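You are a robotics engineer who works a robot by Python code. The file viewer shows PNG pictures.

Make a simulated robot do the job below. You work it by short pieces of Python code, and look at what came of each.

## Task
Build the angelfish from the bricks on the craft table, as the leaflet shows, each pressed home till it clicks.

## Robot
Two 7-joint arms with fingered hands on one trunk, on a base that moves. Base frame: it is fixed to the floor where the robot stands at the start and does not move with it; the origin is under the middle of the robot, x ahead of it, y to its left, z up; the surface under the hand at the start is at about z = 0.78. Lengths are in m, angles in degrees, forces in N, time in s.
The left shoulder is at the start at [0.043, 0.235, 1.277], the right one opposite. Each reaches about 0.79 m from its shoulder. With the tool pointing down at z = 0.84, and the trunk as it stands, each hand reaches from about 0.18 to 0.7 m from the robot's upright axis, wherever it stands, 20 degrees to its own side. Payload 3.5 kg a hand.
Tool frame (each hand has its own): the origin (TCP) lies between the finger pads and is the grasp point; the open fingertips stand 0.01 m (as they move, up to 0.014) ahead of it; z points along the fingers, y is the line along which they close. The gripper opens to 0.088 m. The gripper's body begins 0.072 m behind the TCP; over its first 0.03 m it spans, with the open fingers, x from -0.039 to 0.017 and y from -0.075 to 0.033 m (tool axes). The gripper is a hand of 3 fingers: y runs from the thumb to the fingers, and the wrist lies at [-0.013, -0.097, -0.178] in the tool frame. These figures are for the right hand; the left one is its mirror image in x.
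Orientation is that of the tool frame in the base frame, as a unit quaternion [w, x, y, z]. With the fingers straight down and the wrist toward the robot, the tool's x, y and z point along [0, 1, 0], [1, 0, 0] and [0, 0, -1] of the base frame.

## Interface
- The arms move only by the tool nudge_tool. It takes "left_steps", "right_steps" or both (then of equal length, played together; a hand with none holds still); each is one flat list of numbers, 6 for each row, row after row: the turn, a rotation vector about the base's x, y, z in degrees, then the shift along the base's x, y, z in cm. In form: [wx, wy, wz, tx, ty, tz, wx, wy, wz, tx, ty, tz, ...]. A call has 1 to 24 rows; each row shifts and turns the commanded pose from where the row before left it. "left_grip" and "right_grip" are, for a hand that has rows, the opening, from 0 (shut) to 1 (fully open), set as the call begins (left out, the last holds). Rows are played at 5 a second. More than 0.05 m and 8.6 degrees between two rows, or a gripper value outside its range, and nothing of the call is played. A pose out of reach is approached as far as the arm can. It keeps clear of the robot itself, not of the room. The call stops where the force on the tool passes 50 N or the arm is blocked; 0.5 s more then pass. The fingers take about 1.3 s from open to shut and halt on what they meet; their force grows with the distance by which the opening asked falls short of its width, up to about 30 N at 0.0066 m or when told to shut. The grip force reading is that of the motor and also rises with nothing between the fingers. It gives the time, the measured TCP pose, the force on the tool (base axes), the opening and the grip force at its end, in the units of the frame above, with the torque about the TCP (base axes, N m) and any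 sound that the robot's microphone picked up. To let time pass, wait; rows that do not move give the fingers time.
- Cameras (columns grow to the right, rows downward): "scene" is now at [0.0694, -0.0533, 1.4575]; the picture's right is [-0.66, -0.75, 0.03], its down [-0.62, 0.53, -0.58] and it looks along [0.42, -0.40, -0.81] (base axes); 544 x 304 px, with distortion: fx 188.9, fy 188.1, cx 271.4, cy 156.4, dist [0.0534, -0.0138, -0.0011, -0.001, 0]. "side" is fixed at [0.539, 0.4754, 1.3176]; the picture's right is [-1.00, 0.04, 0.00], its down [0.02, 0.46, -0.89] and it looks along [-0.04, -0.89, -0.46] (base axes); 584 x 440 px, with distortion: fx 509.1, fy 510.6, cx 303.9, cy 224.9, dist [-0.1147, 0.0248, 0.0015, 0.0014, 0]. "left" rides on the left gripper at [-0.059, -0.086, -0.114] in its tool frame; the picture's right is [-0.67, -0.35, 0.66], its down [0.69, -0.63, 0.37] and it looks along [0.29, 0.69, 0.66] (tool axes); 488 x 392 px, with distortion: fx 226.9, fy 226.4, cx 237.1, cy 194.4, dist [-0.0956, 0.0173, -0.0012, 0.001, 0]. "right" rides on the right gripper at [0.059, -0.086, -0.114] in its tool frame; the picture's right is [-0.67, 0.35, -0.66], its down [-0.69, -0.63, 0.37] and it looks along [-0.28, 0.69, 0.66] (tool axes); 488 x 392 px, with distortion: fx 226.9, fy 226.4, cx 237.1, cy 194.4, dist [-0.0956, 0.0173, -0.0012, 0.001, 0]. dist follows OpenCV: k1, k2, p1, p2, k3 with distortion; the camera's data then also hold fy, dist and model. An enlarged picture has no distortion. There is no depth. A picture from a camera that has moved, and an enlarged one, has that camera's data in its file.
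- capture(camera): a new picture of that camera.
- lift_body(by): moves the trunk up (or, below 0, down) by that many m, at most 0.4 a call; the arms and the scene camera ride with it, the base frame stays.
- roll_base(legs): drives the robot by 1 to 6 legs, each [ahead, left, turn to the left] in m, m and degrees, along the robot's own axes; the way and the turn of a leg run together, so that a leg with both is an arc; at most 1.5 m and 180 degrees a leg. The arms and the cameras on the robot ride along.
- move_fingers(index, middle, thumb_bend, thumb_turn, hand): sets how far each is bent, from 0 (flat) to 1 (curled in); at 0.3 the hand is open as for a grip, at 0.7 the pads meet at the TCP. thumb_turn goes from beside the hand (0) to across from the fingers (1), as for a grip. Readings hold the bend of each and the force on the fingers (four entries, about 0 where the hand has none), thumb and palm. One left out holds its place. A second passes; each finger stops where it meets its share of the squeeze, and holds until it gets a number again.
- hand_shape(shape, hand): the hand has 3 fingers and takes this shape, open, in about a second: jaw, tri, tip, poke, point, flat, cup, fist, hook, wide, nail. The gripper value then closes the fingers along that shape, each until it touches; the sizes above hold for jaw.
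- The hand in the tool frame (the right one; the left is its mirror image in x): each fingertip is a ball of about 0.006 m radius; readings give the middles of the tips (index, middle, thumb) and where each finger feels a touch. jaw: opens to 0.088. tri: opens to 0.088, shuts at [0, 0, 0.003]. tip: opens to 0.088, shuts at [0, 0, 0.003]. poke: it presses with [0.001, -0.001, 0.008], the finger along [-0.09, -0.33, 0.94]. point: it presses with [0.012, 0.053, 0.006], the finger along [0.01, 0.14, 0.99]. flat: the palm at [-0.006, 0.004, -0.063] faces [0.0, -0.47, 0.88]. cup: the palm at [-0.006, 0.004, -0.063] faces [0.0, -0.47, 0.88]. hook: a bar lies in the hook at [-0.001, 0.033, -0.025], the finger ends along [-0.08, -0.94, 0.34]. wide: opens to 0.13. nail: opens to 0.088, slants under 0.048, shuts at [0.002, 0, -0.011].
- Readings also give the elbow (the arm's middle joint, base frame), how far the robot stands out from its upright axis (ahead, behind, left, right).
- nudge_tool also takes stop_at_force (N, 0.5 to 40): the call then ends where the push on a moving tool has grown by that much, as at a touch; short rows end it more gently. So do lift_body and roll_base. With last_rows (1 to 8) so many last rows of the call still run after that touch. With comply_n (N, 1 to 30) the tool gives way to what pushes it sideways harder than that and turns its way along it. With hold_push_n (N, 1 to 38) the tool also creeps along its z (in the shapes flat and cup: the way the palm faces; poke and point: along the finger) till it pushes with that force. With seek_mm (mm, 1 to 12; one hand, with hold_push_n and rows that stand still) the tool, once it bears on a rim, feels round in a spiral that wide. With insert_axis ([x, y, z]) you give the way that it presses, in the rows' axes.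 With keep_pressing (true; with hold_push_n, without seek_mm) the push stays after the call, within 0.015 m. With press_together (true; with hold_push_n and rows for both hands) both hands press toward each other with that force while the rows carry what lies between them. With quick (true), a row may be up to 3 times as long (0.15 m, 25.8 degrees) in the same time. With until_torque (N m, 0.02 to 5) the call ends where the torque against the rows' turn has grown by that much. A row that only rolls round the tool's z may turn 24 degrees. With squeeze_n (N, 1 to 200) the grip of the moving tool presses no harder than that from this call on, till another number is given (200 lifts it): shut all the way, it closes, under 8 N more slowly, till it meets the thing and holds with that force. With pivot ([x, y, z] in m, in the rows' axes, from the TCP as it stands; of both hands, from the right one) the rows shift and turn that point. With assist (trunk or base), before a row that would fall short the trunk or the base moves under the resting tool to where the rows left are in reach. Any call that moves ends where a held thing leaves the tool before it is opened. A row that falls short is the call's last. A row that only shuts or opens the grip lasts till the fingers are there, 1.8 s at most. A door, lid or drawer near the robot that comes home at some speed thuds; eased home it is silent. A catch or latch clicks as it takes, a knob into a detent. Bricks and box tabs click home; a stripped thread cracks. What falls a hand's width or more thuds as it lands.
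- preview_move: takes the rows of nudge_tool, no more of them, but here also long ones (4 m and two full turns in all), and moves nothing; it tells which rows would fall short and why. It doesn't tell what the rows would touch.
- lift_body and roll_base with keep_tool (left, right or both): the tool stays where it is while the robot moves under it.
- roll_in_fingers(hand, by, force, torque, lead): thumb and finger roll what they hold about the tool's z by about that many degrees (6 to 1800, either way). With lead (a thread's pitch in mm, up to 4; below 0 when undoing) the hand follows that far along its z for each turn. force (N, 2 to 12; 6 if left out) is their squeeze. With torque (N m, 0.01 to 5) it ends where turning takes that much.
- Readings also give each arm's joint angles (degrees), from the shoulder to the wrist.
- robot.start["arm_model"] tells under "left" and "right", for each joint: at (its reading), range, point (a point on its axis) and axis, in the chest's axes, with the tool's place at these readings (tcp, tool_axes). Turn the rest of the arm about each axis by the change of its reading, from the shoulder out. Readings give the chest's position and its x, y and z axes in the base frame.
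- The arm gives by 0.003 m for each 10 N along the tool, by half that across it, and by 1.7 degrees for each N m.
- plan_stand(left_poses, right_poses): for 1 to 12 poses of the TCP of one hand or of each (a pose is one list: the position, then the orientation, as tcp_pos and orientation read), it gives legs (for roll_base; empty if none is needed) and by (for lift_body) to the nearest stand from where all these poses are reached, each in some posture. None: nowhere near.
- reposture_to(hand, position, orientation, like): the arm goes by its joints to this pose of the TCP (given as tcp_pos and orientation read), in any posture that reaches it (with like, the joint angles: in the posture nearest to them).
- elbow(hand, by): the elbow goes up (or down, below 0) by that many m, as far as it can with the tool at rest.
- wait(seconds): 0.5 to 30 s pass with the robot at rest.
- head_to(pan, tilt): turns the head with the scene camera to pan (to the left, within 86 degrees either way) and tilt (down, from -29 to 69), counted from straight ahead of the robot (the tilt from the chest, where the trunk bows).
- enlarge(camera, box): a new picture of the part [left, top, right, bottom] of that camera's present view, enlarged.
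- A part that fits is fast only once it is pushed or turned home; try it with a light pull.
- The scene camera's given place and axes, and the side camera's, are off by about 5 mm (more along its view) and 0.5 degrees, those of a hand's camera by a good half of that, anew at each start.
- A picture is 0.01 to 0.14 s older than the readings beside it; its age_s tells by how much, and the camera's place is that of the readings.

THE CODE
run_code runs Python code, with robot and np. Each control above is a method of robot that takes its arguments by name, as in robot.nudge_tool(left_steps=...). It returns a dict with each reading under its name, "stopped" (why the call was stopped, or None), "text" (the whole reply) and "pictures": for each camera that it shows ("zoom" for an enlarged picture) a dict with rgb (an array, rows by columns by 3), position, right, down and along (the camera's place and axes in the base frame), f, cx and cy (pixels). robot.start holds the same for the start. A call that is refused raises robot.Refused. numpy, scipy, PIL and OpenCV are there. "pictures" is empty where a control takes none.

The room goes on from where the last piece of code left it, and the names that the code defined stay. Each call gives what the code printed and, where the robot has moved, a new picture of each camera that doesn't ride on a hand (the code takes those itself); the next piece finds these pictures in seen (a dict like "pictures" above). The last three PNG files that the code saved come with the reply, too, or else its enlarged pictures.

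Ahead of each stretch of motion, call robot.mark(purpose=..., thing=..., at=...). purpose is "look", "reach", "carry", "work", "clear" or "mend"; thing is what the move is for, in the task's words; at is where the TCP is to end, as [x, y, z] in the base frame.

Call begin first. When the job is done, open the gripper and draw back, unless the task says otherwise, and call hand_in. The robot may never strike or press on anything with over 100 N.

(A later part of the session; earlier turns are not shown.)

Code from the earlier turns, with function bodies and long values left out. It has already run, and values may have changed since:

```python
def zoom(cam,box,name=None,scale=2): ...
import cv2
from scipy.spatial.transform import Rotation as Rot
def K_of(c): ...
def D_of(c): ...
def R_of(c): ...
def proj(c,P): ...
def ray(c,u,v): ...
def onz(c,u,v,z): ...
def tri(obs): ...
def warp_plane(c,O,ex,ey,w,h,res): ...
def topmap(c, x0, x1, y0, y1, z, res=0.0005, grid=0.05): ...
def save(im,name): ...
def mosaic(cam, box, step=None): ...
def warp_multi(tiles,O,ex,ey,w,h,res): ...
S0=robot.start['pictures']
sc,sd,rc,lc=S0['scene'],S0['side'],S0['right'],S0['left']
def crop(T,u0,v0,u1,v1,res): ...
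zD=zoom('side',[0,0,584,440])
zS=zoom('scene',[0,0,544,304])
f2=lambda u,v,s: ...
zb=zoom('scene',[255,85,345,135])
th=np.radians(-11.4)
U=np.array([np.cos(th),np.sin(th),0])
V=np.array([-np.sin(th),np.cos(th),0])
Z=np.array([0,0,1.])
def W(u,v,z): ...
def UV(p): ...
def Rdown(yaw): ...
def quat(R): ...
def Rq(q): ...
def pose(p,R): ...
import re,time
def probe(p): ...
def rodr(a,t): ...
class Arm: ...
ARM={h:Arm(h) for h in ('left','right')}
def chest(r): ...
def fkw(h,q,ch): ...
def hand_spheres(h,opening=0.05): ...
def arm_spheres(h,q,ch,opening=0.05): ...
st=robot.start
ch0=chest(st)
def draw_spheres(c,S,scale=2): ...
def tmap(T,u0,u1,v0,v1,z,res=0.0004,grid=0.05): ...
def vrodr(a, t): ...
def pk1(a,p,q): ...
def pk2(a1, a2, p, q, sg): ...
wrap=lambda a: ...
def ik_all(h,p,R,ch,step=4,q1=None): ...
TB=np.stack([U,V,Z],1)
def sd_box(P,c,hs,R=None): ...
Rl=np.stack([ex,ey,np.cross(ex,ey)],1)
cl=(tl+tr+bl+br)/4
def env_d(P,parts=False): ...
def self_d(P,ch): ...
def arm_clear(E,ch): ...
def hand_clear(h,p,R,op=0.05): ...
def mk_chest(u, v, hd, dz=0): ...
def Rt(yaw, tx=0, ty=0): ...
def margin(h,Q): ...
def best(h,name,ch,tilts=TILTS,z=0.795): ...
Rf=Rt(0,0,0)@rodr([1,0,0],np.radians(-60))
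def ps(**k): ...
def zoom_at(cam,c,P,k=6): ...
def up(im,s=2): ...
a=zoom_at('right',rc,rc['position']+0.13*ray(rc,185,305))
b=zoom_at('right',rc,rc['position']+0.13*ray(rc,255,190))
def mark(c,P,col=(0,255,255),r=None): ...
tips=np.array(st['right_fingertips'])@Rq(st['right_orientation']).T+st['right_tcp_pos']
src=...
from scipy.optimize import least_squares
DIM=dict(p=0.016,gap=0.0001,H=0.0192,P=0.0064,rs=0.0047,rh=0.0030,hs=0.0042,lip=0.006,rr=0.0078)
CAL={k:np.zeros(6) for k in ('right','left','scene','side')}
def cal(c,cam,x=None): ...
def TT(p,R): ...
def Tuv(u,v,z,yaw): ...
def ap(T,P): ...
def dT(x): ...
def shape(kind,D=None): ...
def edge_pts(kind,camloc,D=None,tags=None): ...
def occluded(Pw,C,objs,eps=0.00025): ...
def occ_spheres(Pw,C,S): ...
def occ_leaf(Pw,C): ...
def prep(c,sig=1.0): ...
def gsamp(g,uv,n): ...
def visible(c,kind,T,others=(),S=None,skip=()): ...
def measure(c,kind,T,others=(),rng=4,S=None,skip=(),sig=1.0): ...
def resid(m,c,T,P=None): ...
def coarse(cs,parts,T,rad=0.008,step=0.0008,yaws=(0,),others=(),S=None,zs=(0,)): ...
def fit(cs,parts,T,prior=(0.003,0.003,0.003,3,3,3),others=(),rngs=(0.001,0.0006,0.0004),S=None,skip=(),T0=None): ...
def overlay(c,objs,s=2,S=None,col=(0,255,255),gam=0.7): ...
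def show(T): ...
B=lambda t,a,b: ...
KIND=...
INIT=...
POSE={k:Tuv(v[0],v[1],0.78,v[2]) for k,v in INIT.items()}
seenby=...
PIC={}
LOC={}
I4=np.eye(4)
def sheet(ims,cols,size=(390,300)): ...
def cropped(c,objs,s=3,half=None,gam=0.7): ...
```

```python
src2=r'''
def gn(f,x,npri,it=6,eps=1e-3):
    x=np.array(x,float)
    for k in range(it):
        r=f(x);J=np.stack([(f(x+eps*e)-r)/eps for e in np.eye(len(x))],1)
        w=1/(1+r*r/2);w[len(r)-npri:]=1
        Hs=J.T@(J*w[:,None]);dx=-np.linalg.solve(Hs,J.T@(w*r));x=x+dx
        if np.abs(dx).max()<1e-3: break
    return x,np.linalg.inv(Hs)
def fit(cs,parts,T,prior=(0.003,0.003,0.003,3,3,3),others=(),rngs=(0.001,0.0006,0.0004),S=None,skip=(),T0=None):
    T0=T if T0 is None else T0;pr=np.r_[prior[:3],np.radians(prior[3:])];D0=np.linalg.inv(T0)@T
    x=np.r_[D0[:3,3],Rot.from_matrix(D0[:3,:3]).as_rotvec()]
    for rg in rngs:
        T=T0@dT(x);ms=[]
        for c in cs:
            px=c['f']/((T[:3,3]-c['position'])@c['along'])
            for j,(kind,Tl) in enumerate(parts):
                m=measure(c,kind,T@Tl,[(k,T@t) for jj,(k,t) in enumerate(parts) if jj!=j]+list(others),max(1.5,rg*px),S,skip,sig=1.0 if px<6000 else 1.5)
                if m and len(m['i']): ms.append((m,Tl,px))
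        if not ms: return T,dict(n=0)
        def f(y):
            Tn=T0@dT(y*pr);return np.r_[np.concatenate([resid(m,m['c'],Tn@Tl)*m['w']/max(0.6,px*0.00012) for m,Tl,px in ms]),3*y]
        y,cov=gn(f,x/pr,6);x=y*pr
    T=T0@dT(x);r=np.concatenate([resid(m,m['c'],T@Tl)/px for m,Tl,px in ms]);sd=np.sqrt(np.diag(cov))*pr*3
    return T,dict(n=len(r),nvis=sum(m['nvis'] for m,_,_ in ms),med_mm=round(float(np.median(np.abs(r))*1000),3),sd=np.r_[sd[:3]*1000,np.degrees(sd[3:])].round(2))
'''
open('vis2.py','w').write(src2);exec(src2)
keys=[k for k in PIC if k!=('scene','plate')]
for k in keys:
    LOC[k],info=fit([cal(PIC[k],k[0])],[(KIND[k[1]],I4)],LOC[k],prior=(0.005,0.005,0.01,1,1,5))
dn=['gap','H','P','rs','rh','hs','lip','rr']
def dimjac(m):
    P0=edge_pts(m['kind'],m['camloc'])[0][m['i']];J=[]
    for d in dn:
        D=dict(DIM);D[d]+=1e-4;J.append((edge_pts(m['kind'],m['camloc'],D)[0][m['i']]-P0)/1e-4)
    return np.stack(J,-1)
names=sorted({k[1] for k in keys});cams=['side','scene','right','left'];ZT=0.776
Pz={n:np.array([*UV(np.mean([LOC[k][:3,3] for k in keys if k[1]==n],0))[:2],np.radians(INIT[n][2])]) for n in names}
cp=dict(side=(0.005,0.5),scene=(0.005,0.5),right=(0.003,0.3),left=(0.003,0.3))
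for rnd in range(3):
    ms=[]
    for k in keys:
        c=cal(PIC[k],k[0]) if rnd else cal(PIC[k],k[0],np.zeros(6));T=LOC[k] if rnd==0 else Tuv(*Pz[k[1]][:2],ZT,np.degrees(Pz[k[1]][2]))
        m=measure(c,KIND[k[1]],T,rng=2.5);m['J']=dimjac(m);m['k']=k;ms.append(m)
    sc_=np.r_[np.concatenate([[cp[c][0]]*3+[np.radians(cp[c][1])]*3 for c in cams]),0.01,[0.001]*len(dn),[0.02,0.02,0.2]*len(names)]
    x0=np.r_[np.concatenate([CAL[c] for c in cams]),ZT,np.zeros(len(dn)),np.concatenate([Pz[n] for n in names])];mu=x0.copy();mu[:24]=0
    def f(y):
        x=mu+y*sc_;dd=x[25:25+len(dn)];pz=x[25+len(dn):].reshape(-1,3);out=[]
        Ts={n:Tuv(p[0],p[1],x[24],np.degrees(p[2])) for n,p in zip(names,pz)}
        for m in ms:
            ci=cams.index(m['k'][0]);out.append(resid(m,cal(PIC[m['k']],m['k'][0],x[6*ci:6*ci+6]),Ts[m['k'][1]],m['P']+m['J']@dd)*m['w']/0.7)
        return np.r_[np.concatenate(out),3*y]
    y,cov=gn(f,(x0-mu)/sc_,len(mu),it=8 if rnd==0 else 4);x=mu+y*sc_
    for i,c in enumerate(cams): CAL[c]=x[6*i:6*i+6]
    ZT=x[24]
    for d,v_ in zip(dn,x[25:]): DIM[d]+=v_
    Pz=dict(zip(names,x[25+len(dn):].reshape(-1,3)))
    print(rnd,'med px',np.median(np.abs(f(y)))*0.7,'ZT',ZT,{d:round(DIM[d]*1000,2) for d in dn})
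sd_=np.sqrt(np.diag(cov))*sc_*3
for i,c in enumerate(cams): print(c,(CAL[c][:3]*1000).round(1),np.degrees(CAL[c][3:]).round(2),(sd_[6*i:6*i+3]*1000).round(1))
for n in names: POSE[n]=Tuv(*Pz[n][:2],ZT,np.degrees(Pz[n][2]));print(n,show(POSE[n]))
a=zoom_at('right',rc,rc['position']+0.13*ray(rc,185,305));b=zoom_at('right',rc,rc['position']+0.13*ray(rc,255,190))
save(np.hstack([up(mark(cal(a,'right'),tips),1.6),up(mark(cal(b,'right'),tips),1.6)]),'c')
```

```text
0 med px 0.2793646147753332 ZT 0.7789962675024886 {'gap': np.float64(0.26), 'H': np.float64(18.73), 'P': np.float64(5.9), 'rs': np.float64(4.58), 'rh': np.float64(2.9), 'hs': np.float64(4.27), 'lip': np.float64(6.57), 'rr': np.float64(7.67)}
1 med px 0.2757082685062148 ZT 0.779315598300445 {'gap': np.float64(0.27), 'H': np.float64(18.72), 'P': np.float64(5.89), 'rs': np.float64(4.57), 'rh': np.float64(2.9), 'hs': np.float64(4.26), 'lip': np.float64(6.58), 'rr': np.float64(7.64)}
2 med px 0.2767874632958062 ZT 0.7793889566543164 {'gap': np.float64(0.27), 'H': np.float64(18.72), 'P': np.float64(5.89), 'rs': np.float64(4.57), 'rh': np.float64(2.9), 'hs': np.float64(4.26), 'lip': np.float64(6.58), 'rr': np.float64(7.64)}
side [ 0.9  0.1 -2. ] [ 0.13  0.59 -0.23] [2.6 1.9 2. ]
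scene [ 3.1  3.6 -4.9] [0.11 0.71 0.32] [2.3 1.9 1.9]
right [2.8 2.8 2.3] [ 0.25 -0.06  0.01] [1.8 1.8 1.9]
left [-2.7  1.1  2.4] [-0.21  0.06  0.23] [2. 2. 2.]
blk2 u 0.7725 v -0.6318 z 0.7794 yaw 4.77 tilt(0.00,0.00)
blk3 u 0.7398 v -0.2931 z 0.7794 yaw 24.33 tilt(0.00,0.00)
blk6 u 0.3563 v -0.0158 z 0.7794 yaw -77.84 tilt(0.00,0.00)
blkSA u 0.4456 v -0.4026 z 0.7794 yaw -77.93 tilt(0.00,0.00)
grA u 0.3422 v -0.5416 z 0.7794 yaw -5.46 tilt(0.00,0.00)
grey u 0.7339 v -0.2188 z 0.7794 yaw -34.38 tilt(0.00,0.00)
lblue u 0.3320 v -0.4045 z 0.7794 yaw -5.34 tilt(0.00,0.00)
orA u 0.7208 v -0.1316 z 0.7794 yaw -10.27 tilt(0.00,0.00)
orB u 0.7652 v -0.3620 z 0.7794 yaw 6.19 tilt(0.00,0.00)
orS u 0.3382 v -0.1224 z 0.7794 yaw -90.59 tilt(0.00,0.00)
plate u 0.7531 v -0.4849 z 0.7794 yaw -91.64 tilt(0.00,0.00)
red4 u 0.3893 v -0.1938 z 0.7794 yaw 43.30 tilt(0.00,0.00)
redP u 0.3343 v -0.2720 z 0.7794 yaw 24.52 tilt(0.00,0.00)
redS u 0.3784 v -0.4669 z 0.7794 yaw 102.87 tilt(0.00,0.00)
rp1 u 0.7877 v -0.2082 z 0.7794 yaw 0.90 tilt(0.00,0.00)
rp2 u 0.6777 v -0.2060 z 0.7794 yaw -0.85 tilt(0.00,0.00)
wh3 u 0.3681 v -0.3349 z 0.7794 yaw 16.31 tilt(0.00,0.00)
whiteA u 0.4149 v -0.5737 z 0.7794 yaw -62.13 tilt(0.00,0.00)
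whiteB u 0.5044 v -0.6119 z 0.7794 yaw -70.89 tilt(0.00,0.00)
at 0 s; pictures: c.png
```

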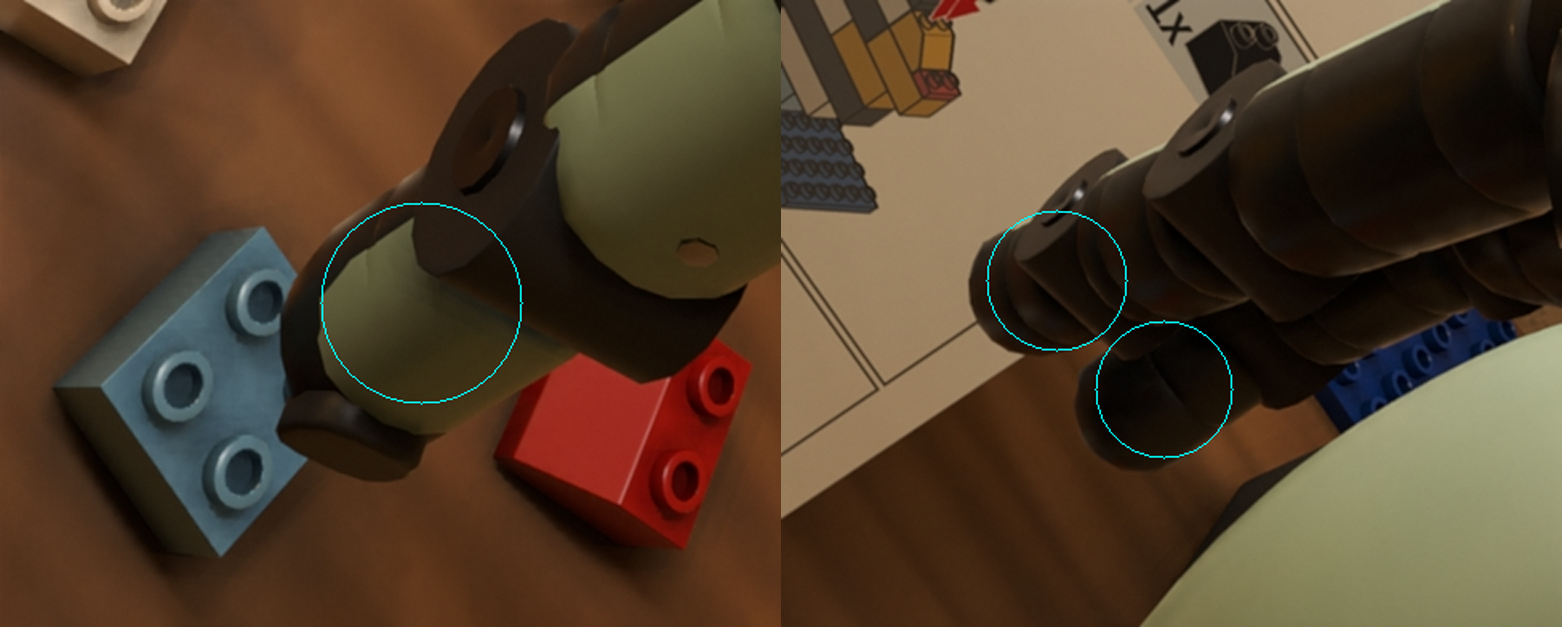

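```python
DIM.update(H=0.0192,P=0.0064,lip=0.007)
zDc=cal(zD,'side');zSc=cal(zS,'scene');zbc=cal(zb,'scene')
print('side front edge',[UV(onz(zDc,*f2(u,v,2),ZT)) for u,v in [(853,407),(893,650),(929,884)]])
print('side back edge',[UV(onz(zDc,*f2(u,v,2),ZT)) for u,v in [(477,380),(300,620),(104,884)]])
print('scene front edge',[UV(onz(zSc,*f2(u,v,2.6),ZT)) for u,v in [(946,409),(600,598),(280,795)]])
print('green card',[UV(onz(zSc,*f2(u,v,2.6),ZT)) for u,v in [(316,573),(328,659),(217,497),(153,468),(232,722),(222,567)]])
# wall corner line: planes through each camera
def plane(c,a,b): n=np.cross(ray(c,*a),ray(c,*b));n/=np.linalg.norm(n);return n,n@c['position']
n1,d1=plane(zDc,f2(453,0,2),f2(474,375,2));n2,d2=plane(zbc,f2(523,0,2),f2(509,95,2))
for z in (0.8,0.9): print('wall corner',UV(np.linalg.solve(np.array([n1,n2,Z]),[d1,d2,z])))
scc,sdc,rcc,lcc=cal(sc,'scene'),cal(sd,'side'),cal(rc,'right'),cal(lc,'left')
TL=tri([(scc,139.5,124.5),(sdc,221,229),(lcc,269,206)]);TR=tri([(scc,267,89),(sdc,293,129),(rcc,342,124)])
BL=tri([(scc,184,203),(sdc,341,411),(rcc,36,25),(lcc,366,313)]);BR=tri([(scc,283,158.5),(sdc,366,257),(rcc,183,231)])
for t in (TL,TR,BL,BR): print(UV(t[0]),t[1])
print('foot',[UV(onz(zDc,*f2(u,v,2),ZT)) for u,v in [(425,774),(682,812),(473,700),(610,716),(499,612)]])
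print('box base',[UV(onz(zbc,*f2(u,v,2),ZT)) for u,v in [(236,445),(378,612)]])
print('box top',[UV(onz(zbc,*f2(u,v,2),0.85)) for u,v in [(243,322),(478,224),(640,380),(400,488),(322,337),(477,271),(659,445)]])
print('grB',UV(onz(zbc,*f2(514,237,2),ZT+0.0235)),'blkSB studs',[UV(onz(zbc,*f2(u,v,2),ZT+0.0235)) for u,v in [(663,357),(686,341)]])
z1=zoom('scene',[290,100,330,125]);z2=zoom_at('right',rc,W(0.61,-0.6,0.79))
g=lambda im:(255*(im/255.)**0.55).astype(np.uint8)
save(np.hstack([cv2.resize(g(z1['rgb']),(900,508)),cv2.resize(g(z2['rgb']),(632,508))]),'a')
```

```text
side front edge [array([ 0.2812, -0.6653,  0.7794]), array([ 0.2838, -0.1327,  0.7794]), array([0.2867, 0.1137, 0.7794])]
side back edge [array([ 0.8169, -0.6709,  0.7794]), array([ 0.8203, -0.0895,  0.7794]), array([0.8229, 0.1988, 0.7794])]
scene front edge [array([ 0.2821, -0.665 ,  0.7794]), array([ 0.289 , -0.0377,  0.7794]), array([0.2722, 0.3316, 0.7794])]
green card [array([0.504 , 0.2685, 0.7794]), array([0.3863, 0.2702, 0.7794]), array([0.6892, 0.3726, 0.7794]), array([0.7869, 0.4494, 0.7794]), array([0.3706, 0.3701, 0.7794]), array([0.5727, 0.3713, 0.7794])]
wall corner [ 0.8278 -0.6932  0.8   ]
wall corner [ 0.8261 -0.6898  0.9   ]
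[0.6044 0.0737 1.0465] [0.0011 0.0008 0.0007]
[ 0.5902 -0.3424  1.0437] [0.0012 0.0008 0.0006]
[0.4535 0.0796 0.785 ] [0.0005 0.001  0.0012 0.0003]
[ 0.4402 -0.3394  0.7856] [0.0037 0.0037 0.0017]
foot [array([0.6462, 0.0734, 0.7794]), array([0.4533, 0.0791, 0.7794]), array([ 0.6333, -0.0105,  0.7794]), array([ 0.5191, -0.0099,  0.7794]), array([ 0.6428, -0.1309,  0.7794])]
box base [array([ 0.6626, -0.433 ,  0.7794]), array([ 0.5547, -0.4336,  0.7794])]
box top [array([ 0.6589, -0.4302,  0.85  ]), array([ 0.6638, -0.5466,  0.85  ]), array([ 0.5562, -0.5488,  0.85  ]), array([ 0.5524, -0.4338,  0.85  ]), array([ 0.6365, -0.4529,  0.85  ]), array([ 0.6397, -0.5294,  0.85  ]), array([ 0.5237, -0.5332,  0.85  ])]
grB [ 0.6946 -0.5949  0.8029] blkSB studs [array([ 0.6003, -0.6055,  0.8029]), array([ 0.6035, -0.6203,  0.8029])]
at 0 s; pictures: a.png
```

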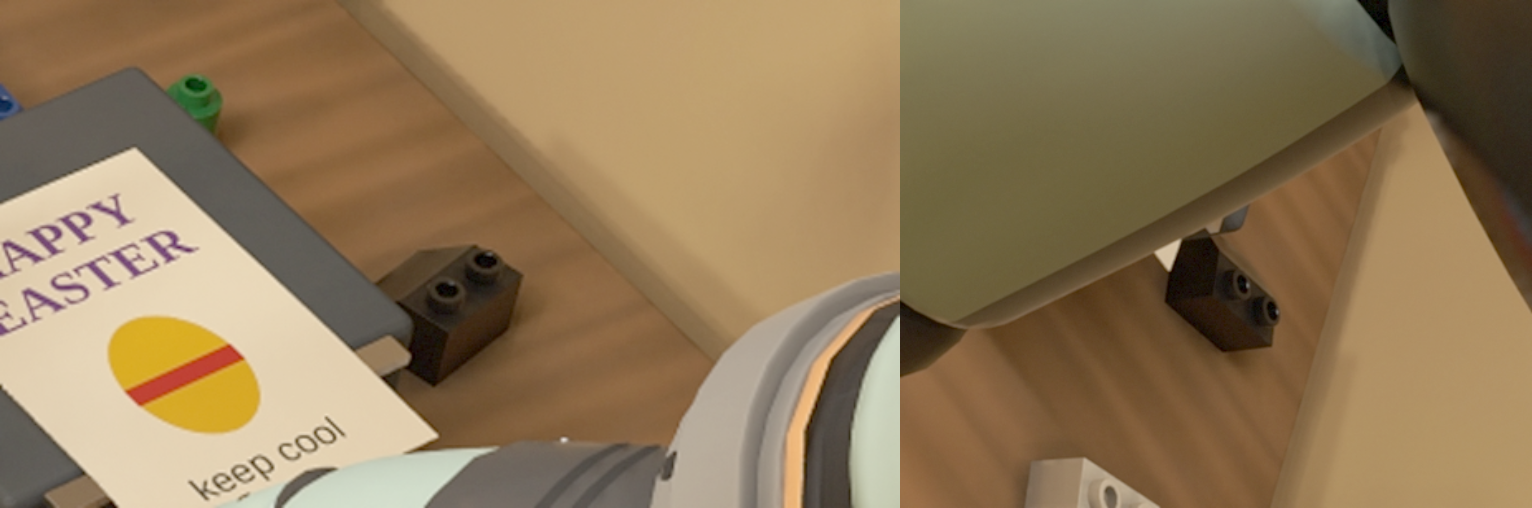

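```python
tl,tr,bl,br=TL[0],TR[0],BL[0],BR[0]
lex=(tr-tl+br-bl);lex/=np.linalg.norm(lex);ley=(bl-tl+br-tr);ley-=lex*(lex@ley);ley/=np.linalg.norm(ley)
Rl=np.stack([lex,ley,np.cross(lex,ley)],1);cl=(tl+tr+bl+br)/4
POSE['blkSB']=Tuv(0.6097,-0.6112,ZT,12);POSE['grB']=Tuv(0.6946,-0.5949,ZT,0)
c1=cal(z2,'right');c2=cal(z1,'scene')
T,s=coarse([c1,c2],[(KIND['blkSB'],I4)],POSE['blkSB'],rad=0.004,step=0.001,yaws=(-6,-3,0,3,6))
T,info=fit([c1,c2],[(KIND['blkSB'],I4)],T,prior=(0.003,0.003,0.0005,.2,.2,5));print(show(T),info);POSE['blkSB']=T
src3=r'''
from scipy.spatial.transform import Slerp
from scipy.interpolate import PchipInterpolator
def env_d(P,parts=False):
    Q=P@TB
    D=dict(back=0.826-Q[...,0],side=Q[...,1]+0.685,leaf=sd_box(P,cl,np.array([0.211,0.152,0.003]),Rl),
      wedge=sd_box(Q,np.array([0.578,-0.13,0.85]),np.array([0.055,0.122,0.07])),
      box=sd_box(Q,np.array([0.608,-0.490,0.815]),np.array([0.056,0.060,0.036])),
      card=sd_box(Q,np.array([0.582,-0.492,0.854]),np.array([0.06,0.04,0.003])))
    if parts: return D
    return np.min(list(D.values()),0)
LAST={'r':robot.start};LOG=[]
def upd(r,quiet=False):
    d=dict(LAST['r']);d.update({k:v for k,v in r.items() if k!='pictures'});LAST['r']=d;LOG.append(d);return r
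def cur(h='right'):
    r=LAST['r'];return np.array(r[h+'_tcp_pos'],float),Rq(r[h+'_orientation'])
def curT(h='right'): return TT(*cur(h))
def curq(h='right'): return np.array(LAST['r'][h+'_joint angles'])
def tool_str(p,R):
    Rr=TB.T@R;return 'uvz %s yaw %.1f z-axis %s'%(UV(p).round(4),np.degrees(np.arctan2(Rr[1,1],Rr[0,1])),Rr[:,2].round(3))
def status(h='right',r=None):
    d=LAST['r'];print('t',d['time_s'],'stopped',d['stopped'],'|',tool_str(*cur(h)),'F',UV(np.array(d[h+'_force'])).round(1),'w',d[h+'_gripper_width'],'gf',d[h+'_grip_force'])
    print('   q',d[h+'_joint angles'],'elbow',UV(np.array(d[h+'_elbow'])).round(3),'chest',UV(np.array(d['chest position'])).round(3))
    if r is not None:
        ex_=[l for l in r['text'].split('\n') if not re.match(r'(time_s|left_|right_|trunk travel|robot x|stands out|chest |head pan)',l)]
        if ex_: print('   >>',' | '.join(ex_))
def dense(wps,blend=0.04,n=400):
    """wps: [(p,R)...]; corners rounded by smoothing along the path length"""
    P=np.array([w[0] for w in wps]);Rs=Rot.from_matrix(np.array([w[1] for w in wps]))
    seg=np.maximum(np.linalg.norm(np.diff(P,axis=0),axis=1),np.degrees((Rs[:-1].inv()*Rs[1:]).magnitude())/8.6*0.05)+1e-7
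    s=np.r_[0,np.cumsum(seg)];t=np.linspace(0,s[-1],n)
    Pd=np.stack([np.interp(t,s,P[:,i]) for i in range(3)],1);Q=Slerp(s,Rs)(t).as_quat()
    for i in range(1,n):
        if Q[i]@Q[i-1]<0: Q[i]=-Q[i]
    X=np.c_[Pd,Q];k=min(int(blend/s[-1]*n),n//3)
    if k>0 and len(wps)>2:
        Xe=np.vstack([2*X[0]-X[k:0:-1],X,2*X[-1]-X[-2:-k-2:-1]]);w=np.hanning(2*k+3)[1:-1];w/=w.sum()
        X=np.stack([np.convolve(Xe[:,i],w,'valid') for i in range(7)],1)
    return X[:,:3],Rot.from_quat(X[:,3:])
def sample(wps,vmax=0.045,blend=0.04,n=None,ease=(2.5,3.0)):
    P,Rs=dense(wps,blend)
    ds=np.maximum(np.linalg.norm(np.diff(P,axis=0),axis=1),np.degrees((Rs[:-1].inv()*Rs[1:]).magnitude())/8.6*0.05)+1e-9;s=np.r_[0,np.cumsum(ds)]
    def prof(N):
        i=np.arange(N)+0.5;return np.minimum(1,np.minimum((i+0.3)/ease[0],(N-i+0.1)/ease[1]))
    N=n or 1
    while n is None and (prof(N)/prof(N).sum()*s[-1]).max()>vmax: N+=1
    t=np.minimum(np.r_[0,np.cumsum(prof(N))]/prof(N).sum()*s[-1],s[-1])
    return np.stack([np.interp(t,s,P[:,i]) for i in range(3)],1),Slerp(s,Rs)(t)
def torows(P,Rs):
    rv=np.degrees((Rs[1:]*Rs[:-1].inv()).as_rotvec());return np.c_[rv,np.diff(P,axis=0)*100]
def flat(rows): return [round(float(x),4) for x in np.asarray(rows).ravel()]
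def jac(h,q,ch):
    p,R,P,A=fkw(h,q,ch);return p,R,np.vstack([np.cross(A,p-P).T,A.T]),P
def follow(h,q,P,Rs,ch,sub=3,null=None,Wq=None):
    q=np.array(q,float);out=[q.copy()];err=[0];rg=ARM[h].rng
    for i in range(1,len(P)):
        sl=Slerp([0,1],Rs[i-1:i+1])
        for t in np.arange(1,sub+1)/sub:
            pt=P[i-1]*(1-t)+P[i]*t;Rt_=sl(t).as_matrix()
            for it in range(3):
                p,R,J,_=jac(h,q,ch);e=np.r_[pt-p,Rot.from_matrix(Rt_@R.T).as_rotvec()]
                Wi=np.eye(7) if Wq is None else np.diag(Wq)
                Jp=Wi@J.T@np.linalg.inv(J@Wi@J.T+1e-5*np.eye(6));dq=np.degrees(Jp@e)
                if null is not None and it==0: dq+=(np.eye(7)-Jp@J)@null(h,q)/sub
                q=np.clip(q+dq,rg[:,0],rg[:,1])
        p,R,_,_=jac(h,q,ch);err.append(np.linalg.norm(p-P[i])+0.1*Rot.from_matrix(Rs[i].as_matrix()@R.T).magnitude());out.append(q.copy())
    return np.array(out),np.array(err)
'''
open('mot.py','w').write(src3);exec(src3)
pR,RR=cur('right');pL,RL=cur('left')
hover=(W(0.332,-0.4045,0.845),Rt(-5.3))
PL,RsL=sample([(pL,RL),(np.array([0.40,0.08,1.10]),Rdown(-30)),(np.array([0.33,0.17,0.96]),Rdown(-70))])
PR,RsR=sample([(pR,RR),hover],n=len(PL)-1)
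print(len(PL),robot.preview_move(left_steps=flat(torows(PL,RsL)),right_steps=flat(torows(PR,RsR)))['text'])
for h,P,Rs in (('left',PL,RsL),('right',PR,RsR)):
    Q,e=follow(h,curq(h),P,Rs,ch0);print(Q[-1].round(1),e.max(),fkw(h,Q[-1],ch0)[2][3],min((env_d(arm_spheres(h,q,ch0)[:,:3])-arm_spheres(h,q,ch0)[:,3]).min() for q in Q))
```

```text
u 0.6100 v -0.6114 z 0.7792 yaw 14.86 tilt(0.01,-0.04) {'n': 360, 'nvis': 429, 'med_mm': 0.162, 'sd': array([0.24, 0.42, 0.34, 0.18, 0.17, 0.37])}
13 every row is in reach
left fingertips at the last pose, as now bent (base frame): [[0.341, 0.123, 0.96], [0.355, 0.127, 0.958], [0.312, 0.218, 0.96]]
right fingertips at the last pose, as now bent (base frame): [[0.293, -0.47, 0.845], [0.29, -0.484, 0.844], [0.197, -0.447, 0.846]]
[ 12.9  47.  -20.4 128.3  92.8 -90.5   4.5] 2.514756388239493e-10 [0.1047 0.4502 1.056 ] 0.1454331405306877
[-37.6  65.4  -3.1 119.2  28.6 -43.8  69.8] 6.773045422995664e-11 [-0.0941 -0.5047  1.1644] 0.08963846452943419
at 0 s; pictures: scene, side
```

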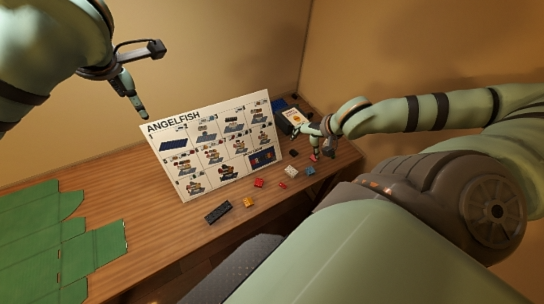

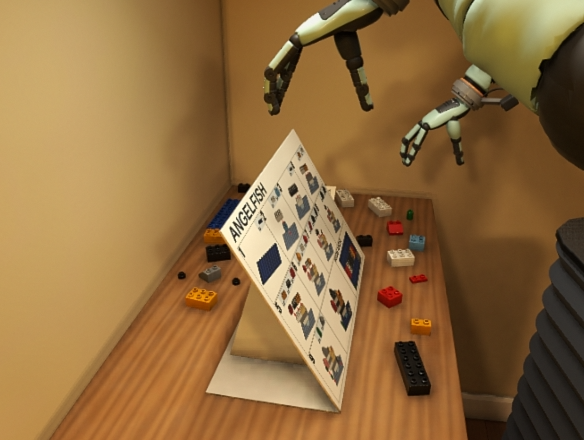

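```python
robot.mark(purpose='reach',thing='light blue 2x2 brick',at=[float(x) for x in hover[0]])
r=upd(robot.nudge_tool(left_steps=flat(torows(PL,RsL)),right_steps=flat(torows(PR,RsR)),right_grip=0.58,left_grip=1.0))
print(r['text']);status('right');status('left')
print(list(r['pictures'].keys()))
def snap(cam='right'):
    r=robot.capture(camera=cam);return r['pictures'][cam]
c=snap();save(up(c['rgb']),'a')
```

```text
time_s: 3.5
left_tcp_pos: [0.3303, 0.1704, 0.9614]
left_orientation: [0.001, 0.985, 0.173, -0.001]
left_force: [-0.2, -0.5, 0.4]
left_ft_torque: [0.03, 0.01, 0.0]
left_gripper_width: 0.0876
left_grip_force: 0.1
left_shape: jaw
left_bend: [0.3, 0.3, 0.3, 0.97]
left_finger forces: [0.0, 0.0, 0.0, 0.0, 0.0, 0.1]
left_fingertips: [[-0.0054, 0.0489, 0.0028], [0.0095, 0.0497, 0.0027], [0.0002, -0.0509, 0.0011]]
left_joint angles: [12.6, 46.9, -19.7, 128.3, 93.3, -90.9, 4.3]
left_elbow: [0.1051, 0.4501, 1.057]
right_tcp_pos: [0.2445, -0.4605, 0.8471]
right_orientation: [-0.001, 0.801, 0.599, 0.001]
right_force: [0.9, -0.1, 0.0]
right_ft_torque: [0.03, -0.03, -0.01]
right_gripper_width: 0.0501
right_grip_force: 0.1
right_shape: jaw
right_bend: [0.47, 0.47, 0.49, 1.0]
right_finger forces: [0.0, 0.1, 0.0, 0.0, 0.0, 0.0]
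right_fingertips: [[0.0051, 0.0315, 0.0036], [-0.0096, 0.0311, 0.0025], [-0.0003, -0.032, 0.0022]]
right_joint angles: [-38.3, 59.9, 1.1, 119.9, 33.3, -46.2, 61.4]
right_elbow: [-0.1051, -0.4906, 1.1462]
left joints allow a turn about the tool's z of: [250.0, -120.0]
right joints allow a turn about the tool's z of: [210.0, -40.0]
trunk travel left (down, up): [-0.335, 0.12]
robot x, y, heading: [0.0013, 0.0022, -0.1]
stands out: [0.367, 0.23, 0.525, 0.564]
chest position: [-0.0175, -0.0006, 1.2612]
chest axes: [[0.9992, 0.0, -0.0396], [0.0, 1.0, 0.0005], [0.0396, -0.0005, 0.9992]]
head pan, tilt: [-41.5, 52.6]
t 3.5 stopped None | uvz [ 0.3307 -0.4031  0.8471] yaw -5.0 z-axis [-0.     0.003 -1.   ] F [0.9 0.1 0. ] w 0.0501 gf 0.1
   q [-38.3, 59.9, 1.1, 119.9, 33.3, -46.2, 61.4] elbow [-0.006 -0.502  1.146] chest [-0.017 -0.004  1.261]
t 3.5 stopped None | uvz [0.2901 0.2323 0.9614] yaw -58.7 z-axis [-0.001 -0.003 -1.   ] F [-0.1 -0.5  0.4] w 0.0876 gf 0.1
   q [12.6, 46.9, -19.7, 128.3, 93.3, -90.9, 4.3] elbow [0.014 0.462 1.057] chest [-0.017 -0.004  1.261]
[]
at 3 s; pictures: scene, side, a.png
```

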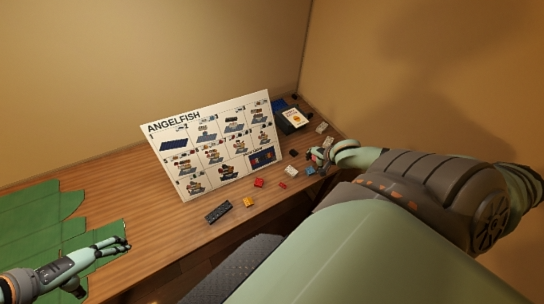

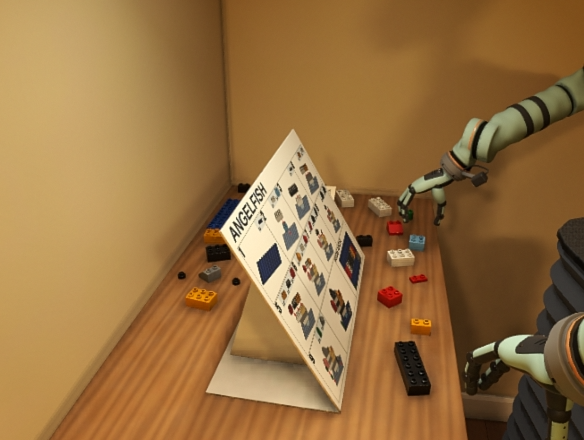

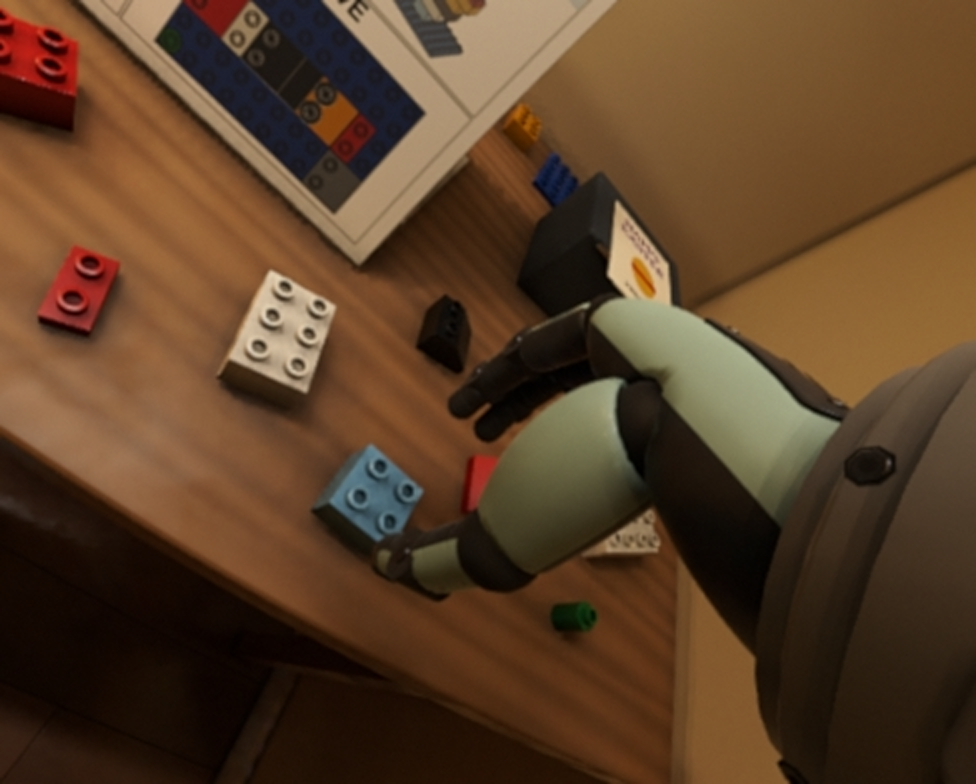

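```python
def hand_occ(h='right'):
    d=LAST['r'];p,R=cur(h);tp=np.array(d[h+'_fingertips']);sx=1 if h=='right' else -1;S=[]
    kn=[np.array([0.008*sx,0.022,-0.066]),np.array([-0.016*sx,0.022,-0.066])]
    for i in (0,1):
        m=np.array([tp[i][0]*1.5,max(tp[i][1]+0.012,0.036),-0.032])
        for a,b in ((tp[i],m),(m,kn[i])):
            for t in np.linspace(0,1,6): S.append(np.r_[a*(1-t)+b*t,0.0078])
    m=np.array([0,min(tp[2][1]-0.004,-0.036),-0.038]);b=np.array([0,-0.034,-0.07])
    for t in np.linspace(0,1,7): S.append(np.r_[tp[2]*(1-t)+m*t,0.0085])
    for t in np.linspace(0.2,1,5): S.append(np.r_[m*(1-t)+b*t,0.0135])
    S+= [np.array([-0.003*sx,0.02,-0.068,0.018]),np.array([-0.008*sx,-0.01,-0.085,0.022]),np.array([-0.011*sx,-0.04,-0.105,0.026])]
    S=np.array(S);return np.c_[S[:,:3]@R.T+p,S[:,3]]
CAMS={}
def look(cam,P,k=6,rad=None):
    key=(cam,LAST['r']['time_s'])
    if key not in CAMS: CAMS[key]=snap(cam)
    c0=CAMS[key];cc=cal(c0,cam)
    if rad:
        px=cc['f']/((P-cc['position'])@cc['along']);Hh=cc['rgb'].shape[0]
        off=np.linalg.norm(P-cc['position'])/((P-cc['position'])@cc['along']);k=float(np.clip(Hh/(2*rad*px*off),1.2,6))
    c=zoom_at(cam,cc,P,k);c['S']=hand_occ('right');c['tool']=curT('right')
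    if cam=='left': c['S']=np.vstack([c['S'],hand_occ('left')])
    return cal(c,cam)
def locate(n,cam='right',rad=0.004,T=None,keep=True,prior=(0.004,0.004,0.002,0.3,0.3,5)):
    T=POSE[n] if T is None else T;c=look(cam,ap(T,[0,0,0.01]),rad=shape(KIND[n])['rad']*1.1)
    T1,s=coarse([c],[(KIND[n],I4)],T,rad=rad,step=0.0007,yaws=(-2,0,2))
    T1,info=fit([c],[(KIND[n],I4)],T1,prior=prior)
    print(n,cam,show(T1),'| d mm',(UV(T1[:3,3]-T[:3,3])*1000).round(1),info)
    if keep: OBS.append((n,c,T1))
    return T1,c
OBS=[];ims=[]
for n in ['lblue','wh3','redP','blkSA','grA','red4']:
    T,c=locate(n);ims.append(overlay(c,[(KIND[n],T)],1))
for cam in ('scene','side'):
    for n in ['wh3','red4','blk6']: locate(n,cam)
save(sheet(ims,3,(488,392)),'a')
c=cal(CAMS['right',LAST['r']['time_s']],'right');S=hand_occ()
im=up(c['rgb'])
for s_ in S:
    d=(s_[:3]-c['position'])@c['along'];cv2.circle(im,tuple(int(x) for x in proj(c,s_[:3])*2),int(2*s_[3]*c['f']/d),(0,255,255),1)
save(im,'b')
print(fkw('right',curq(),chest(LAST['r']))[0],cur()[0])
```

```text
lblue right u 0.3327 v -0.4046 z 0.7796 yaw -5.52 tilt(-0.16,0.17) | d mm [ 0.7 -0.1  0.2] {'n': 223, 'nvis': 227, 'med_mm': 0.057, 'sd': array([0.25, 0.15, 0.4 , 0.21, 0.22, 0.18])}
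wh3 right u 0.3689 v -0.3350 z 0.7796 yaw 16.28 tilt(-0.21,-0.01) | d mm [ 0.9 -0.1  0.2] {'n': 341, 'nvis': 345, 'med_mm': 0.066, 'sd': array([0.26, 0.08, 0.32, 0.19, 0.2 , 0.13])}
redP right u 0.3354 v -0.2718 z 0.7792 yaw 24.52 tilt(-0.03,0.01) | d mm [ 1.2  0.3 -0.2] {'n': 137, 'nvis': 153, 'med_mm': 0.095, 'sd': array([0.41, 0.12, 0.66, 0.28, 0.27, 0.24])}
blkSA right u 0.4474 v -0.4033 z 0.7786 yaw -78.08 tilt(-0.08,0.12) | d mm [ 1.8 -0.7 -0.8] {'n': 214, 'nvis': 215, 'med_mm': 0.049, 'sd': array([0.28, 0.53, 0.46, 0.2 , 0.16, 0.2 ])}
grA right u 0.3430 v -0.5422 z 0.7789 yaw -7.46 tilt(-0.02,0.04) | d mm [ 0.7 -0.6 -0.5] {'n': 75, 'nvis': 76, 'med_mm': 0.094, 'sd': array([0.71, 1.12, 0.97, 0.28, 0.27, 5.  ])}
red4 right u 0.3904 v -0.1939 z 0.7795 yaw 42.87 tilt(-0.13,0.05) | d mm [ 1.1 -0.1  0.2] {'n': 157, 'nvis': 162, 'med_mm': 0.132, 'sd': array([1.15, 0.1 , 0.9 , 0.25, 0.27, 0.32])}
wh3 scene u 0.3679 v -0.3346 z 0.7795 yaw 16.40 tilt(-0.05,0.07) | d mm [-0.1  0.3  0.1] {'n': 318, 'nvis': 345, 'med_mm': 0.171, 'sd': array([0.54, 0.94, 1.66, 0.28, 0.28, 0.44])}
red4 scene u 0.3892 v -0.1938 z 0.7793 yaw 43.53 tilt(-0.01,0.07) | d mm [-0.2  0.1 -0. ] {'n': 254, 'nvis': 259, 'med_mm': 0.169, 'sd': array([0.33, 0.91, 1.76, 0.29, 0.29, 0.59])}
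blk6 scene u 0.3562 v -0.0158 z 0.7795 yaw -77.80 tilt(0.07,-0.04) | d mm [-0.1  0.   0.1] {'n': 575, 'nvis': 604, 'med_mm': 0.111, 'sd': array([0.13, 0.47, 1.06, 0.27, 0.26, 0.18])}
wh3 side u 0.3680 v -0.3347 z 0.7791 yaw 16.10 tilt(0.07,0.15) | d mm [-0.1  0.1 -0.2] {'n': 322, 'nvis': 328, 'med_mm': 0.102, 'sd': array([0.65, 1.72, 1.04, 0.22, 0.2 , 0.31])}
red4 side u 0.3891 v -0.1953 z 0.7780 yaw 43.26 tilt(0.01,0.06) | d mm [-0.2 -1.4 -1.4] {'n': 240, 'nvis': 245, 'med_mm': 0.077, 'sd': array([1.3 , 1.23, 1.2 , 0.23, 0.23, 0.36])}
blk6 side u 0.3562 v -0.0161 z 0.7787 yaw -77.82 tilt(0.13,0.08) | d mm [-0.1 -0.3 -0.7] {'n': 581, 'nvis': 595, 'med_mm': 0.074, 'sd': array([1.06, 0.37, 0.95, 0.19, 0.13, 0.08])}
[ 0.2437 -0.4599  0.8504] [ 0.2445 -0.4605  0.8471]
at 3 s; pictures: a.png, b.png
```

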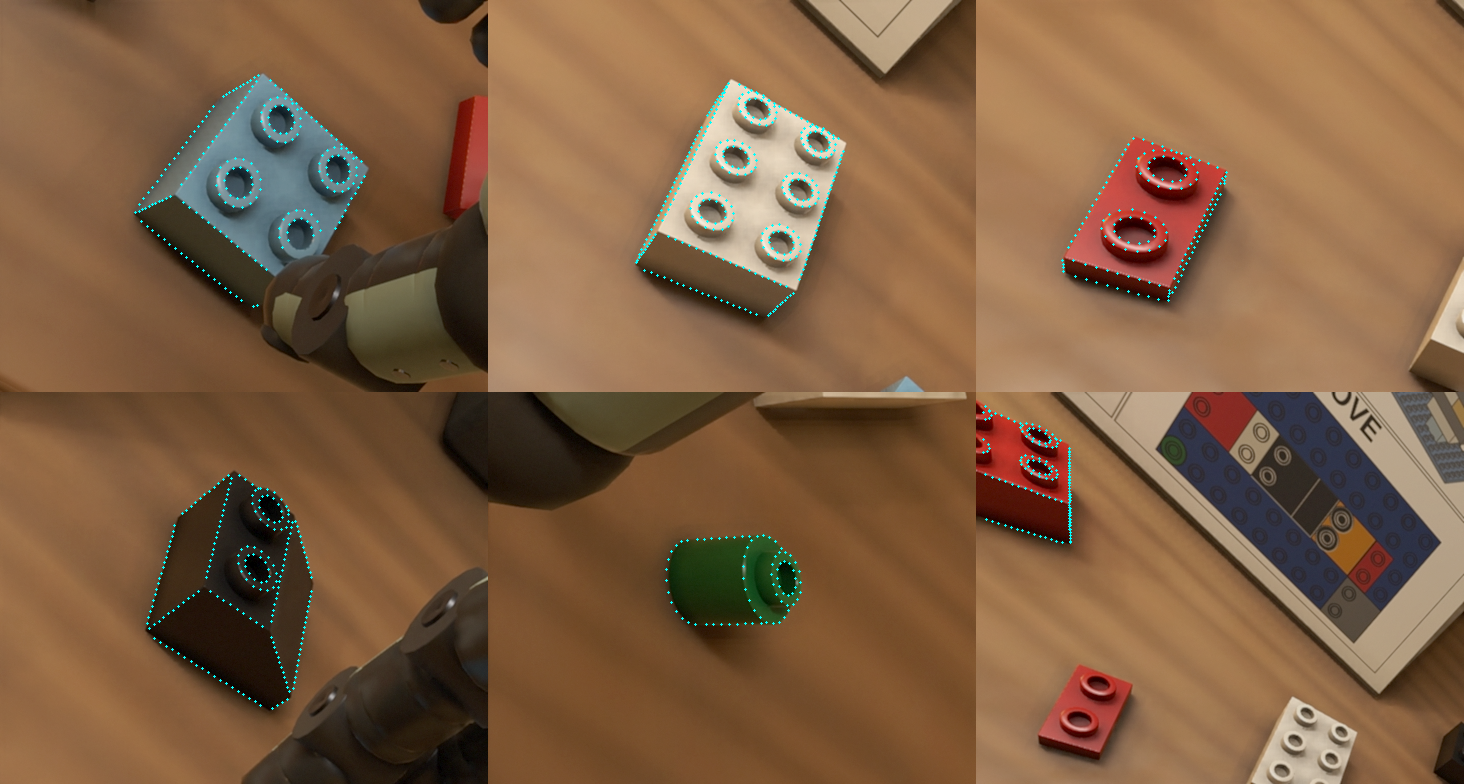

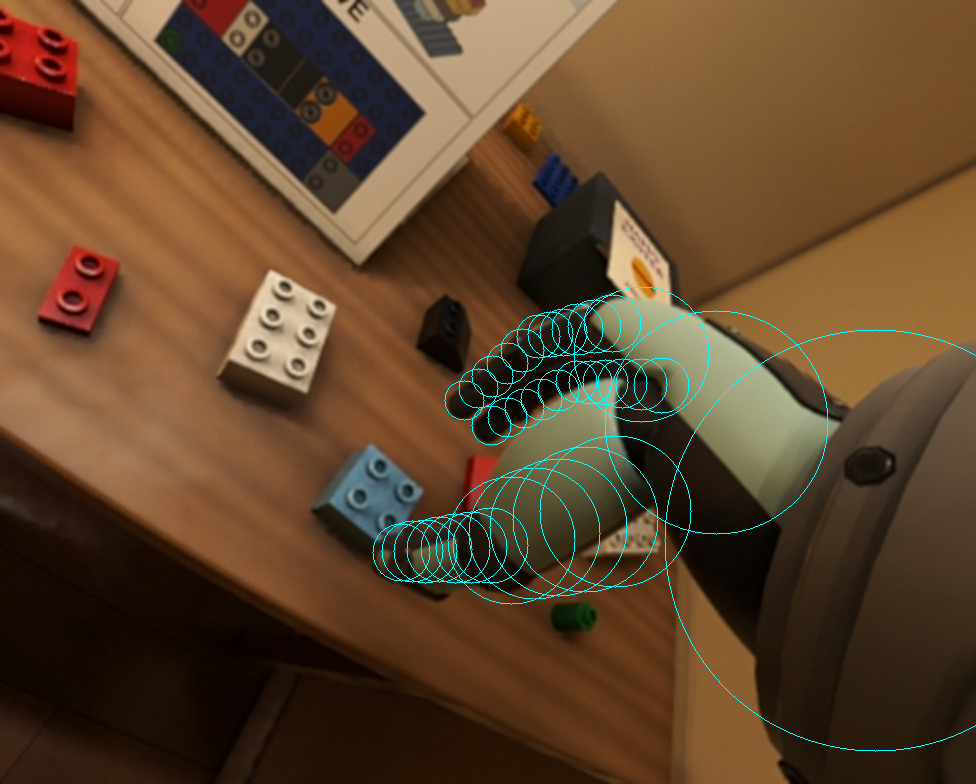

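```python
MOVES=[]
def go(wps,h='right',grip=None,vmax=0.045,blend=0.04,n=None,tail=0,quiet=False,ease=(2.5,3.0),**kw):
    p,R=cur(h);P,Rs=sample([(p,R)]+list(wps),vmax,blend,n,ease);rows=torows(P,Rs)
    if tail: rows=np.vstack([rows,np.zeros((tail,6))])
    q0=curq(h);ch=chest(LAST['r'])
    for i in range(0,len(rows),24):
        a={h+'_steps':flat(rows[i:i+24])}
        if grip is not None: a[h+'_grip']=grip
        r=upd(robot.nudge_tool(**a,**kw))
        if r['stopped']: break
    MOVES.append((h,q0,P,Rs,ch,curq(h),chest(LAST['r'])))
    if not quiet: status(h,r);print('   rows',len(rows),'err mm',(UV(cur(h)[0]-P[-1])*1000).round(1),'deg',np.degrees(UV((Rot.from_matrix(cur(h)[1])*Rs[-1].inv()).as_rotvec())).round(2))
    return r
def setgrip(g,h='right',n=1,**kw):
    r=upd(robot.nudge_tool(**{h+'_steps':[0]*6*n,h+'_grip':g},**kw));status(h,r);d=LAST['r'];print('   tips',d[h+'_fingertips'],'ff',d[h+'_finger forces']);return r
def mk(purpose,thing,p): robot.mark(purpose=purpose,thing=thing,at=[round(float(x),4) for x in p])
def yaw_of(T): R=TB.T@T[:3,:3];return float(np.degrees(np.arctan2(R[1,0],R[0,0])))
Tb=[o for o in OBS if o[0]=='lblue'][-1][2];POSE['lblue']=Tb
Rg=Rt(yaw_of(Tb));pg=Tb[:3,3].copy();pg[2]=ZT+0.0155;pg+=Rg[:,0]*0.001
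mk('reach','light blue 2x2 brick',pg)
go([(pg,Rg)],vmax=0.025)
setgrip(0)
def inhand(n,T=None,rad=0.003,prior=(0.002,0.002,0.002,4,4,4),h='right'):
    Tt=curT(h)
    T=Tt@HELD[n] if T is None else T
    c=look(h,ap(T,[0,0,0.01]),rad=shape(KIND[n])['rad']*1.0)
    T1,s=coarse([c],[(KIND[n],I4)],T,rad=rad,step=0.0005,yaws=(-4,-2,0,2,4))
    T1,info=fit([c],[(KIND[n],I4)],T1,prior=prior,rngs=(0.001,0.0006,0.0004,0.0003))
    HELD[n]=np.linalg.inv(Tt)@T1
    print('held',n,show(T1),'in tool mm',(HELD[n][:3,3]*1000).round(2),info);return T1,c
HELD={}
T,c=inhand('lblue',Tb);save(overlay(c,[(KIND['lblue'],T)],2),'a')
```

```text
t 4.7 stopped None | uvz [ 0.3329 -0.4035  0.794 ] yaw -5.5 z-axis [-0.003  0.003 -1.   ] F [-0.   0.2  0.2] w 0.0501 gf 0.0
   q [-32.6, 53.6, -5.1, 110.8, 27.5, -41.6, 57.8] elbow [-0.006 -0.485  1.11 ] chest [-0.017 -0.004  1.261]
   >> right joints allow a turn about the tool's z of: [200.0, -290.0]
   rows 4 err mm [ 0.1  0.1 -0.9] deg [ 0.15  0.17 -0.01]
t 6.6 stopped None | uvz [ 0.3331 -0.4039  0.7935] yaw -5.5 z-axis [-0.003  0.003 -1.   ] F [-0.1  0.1 -0.2] w 0.0207 gf 29.9
   q [-32.5, 53.6, -5.2, 110.6, 27.5, -41.5, 57.7] elbow [-0.006 -0.485  1.11 ] chest [-0.017 -0.004  1.261]
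   >> right joints allow a turn about the tool's z of: [200.0, -290.0]
   tips [[0.009, 0.016, 0.0026], [-0.0077, 0.0192, 0.0029], [-0.0019, -0.0197, 0.0021]] ff [17.9, 11.7, 0.0, 0.0, 29.8, 0.1]
held lblue u 0.3313 v -0.4043 z 0.7790 yaw 1.30 tilt(-0.59,-1.03) in tool mm [-0.56 -1.77 14.49] {'n': 170, 'nvis': 177, 'med_mm': 0.052, 'sd': array([0.37, 0.21, 0.4 , 0.29, 0.35, 0.23])}
at 7 s; pictures: scene, side, a.png
```

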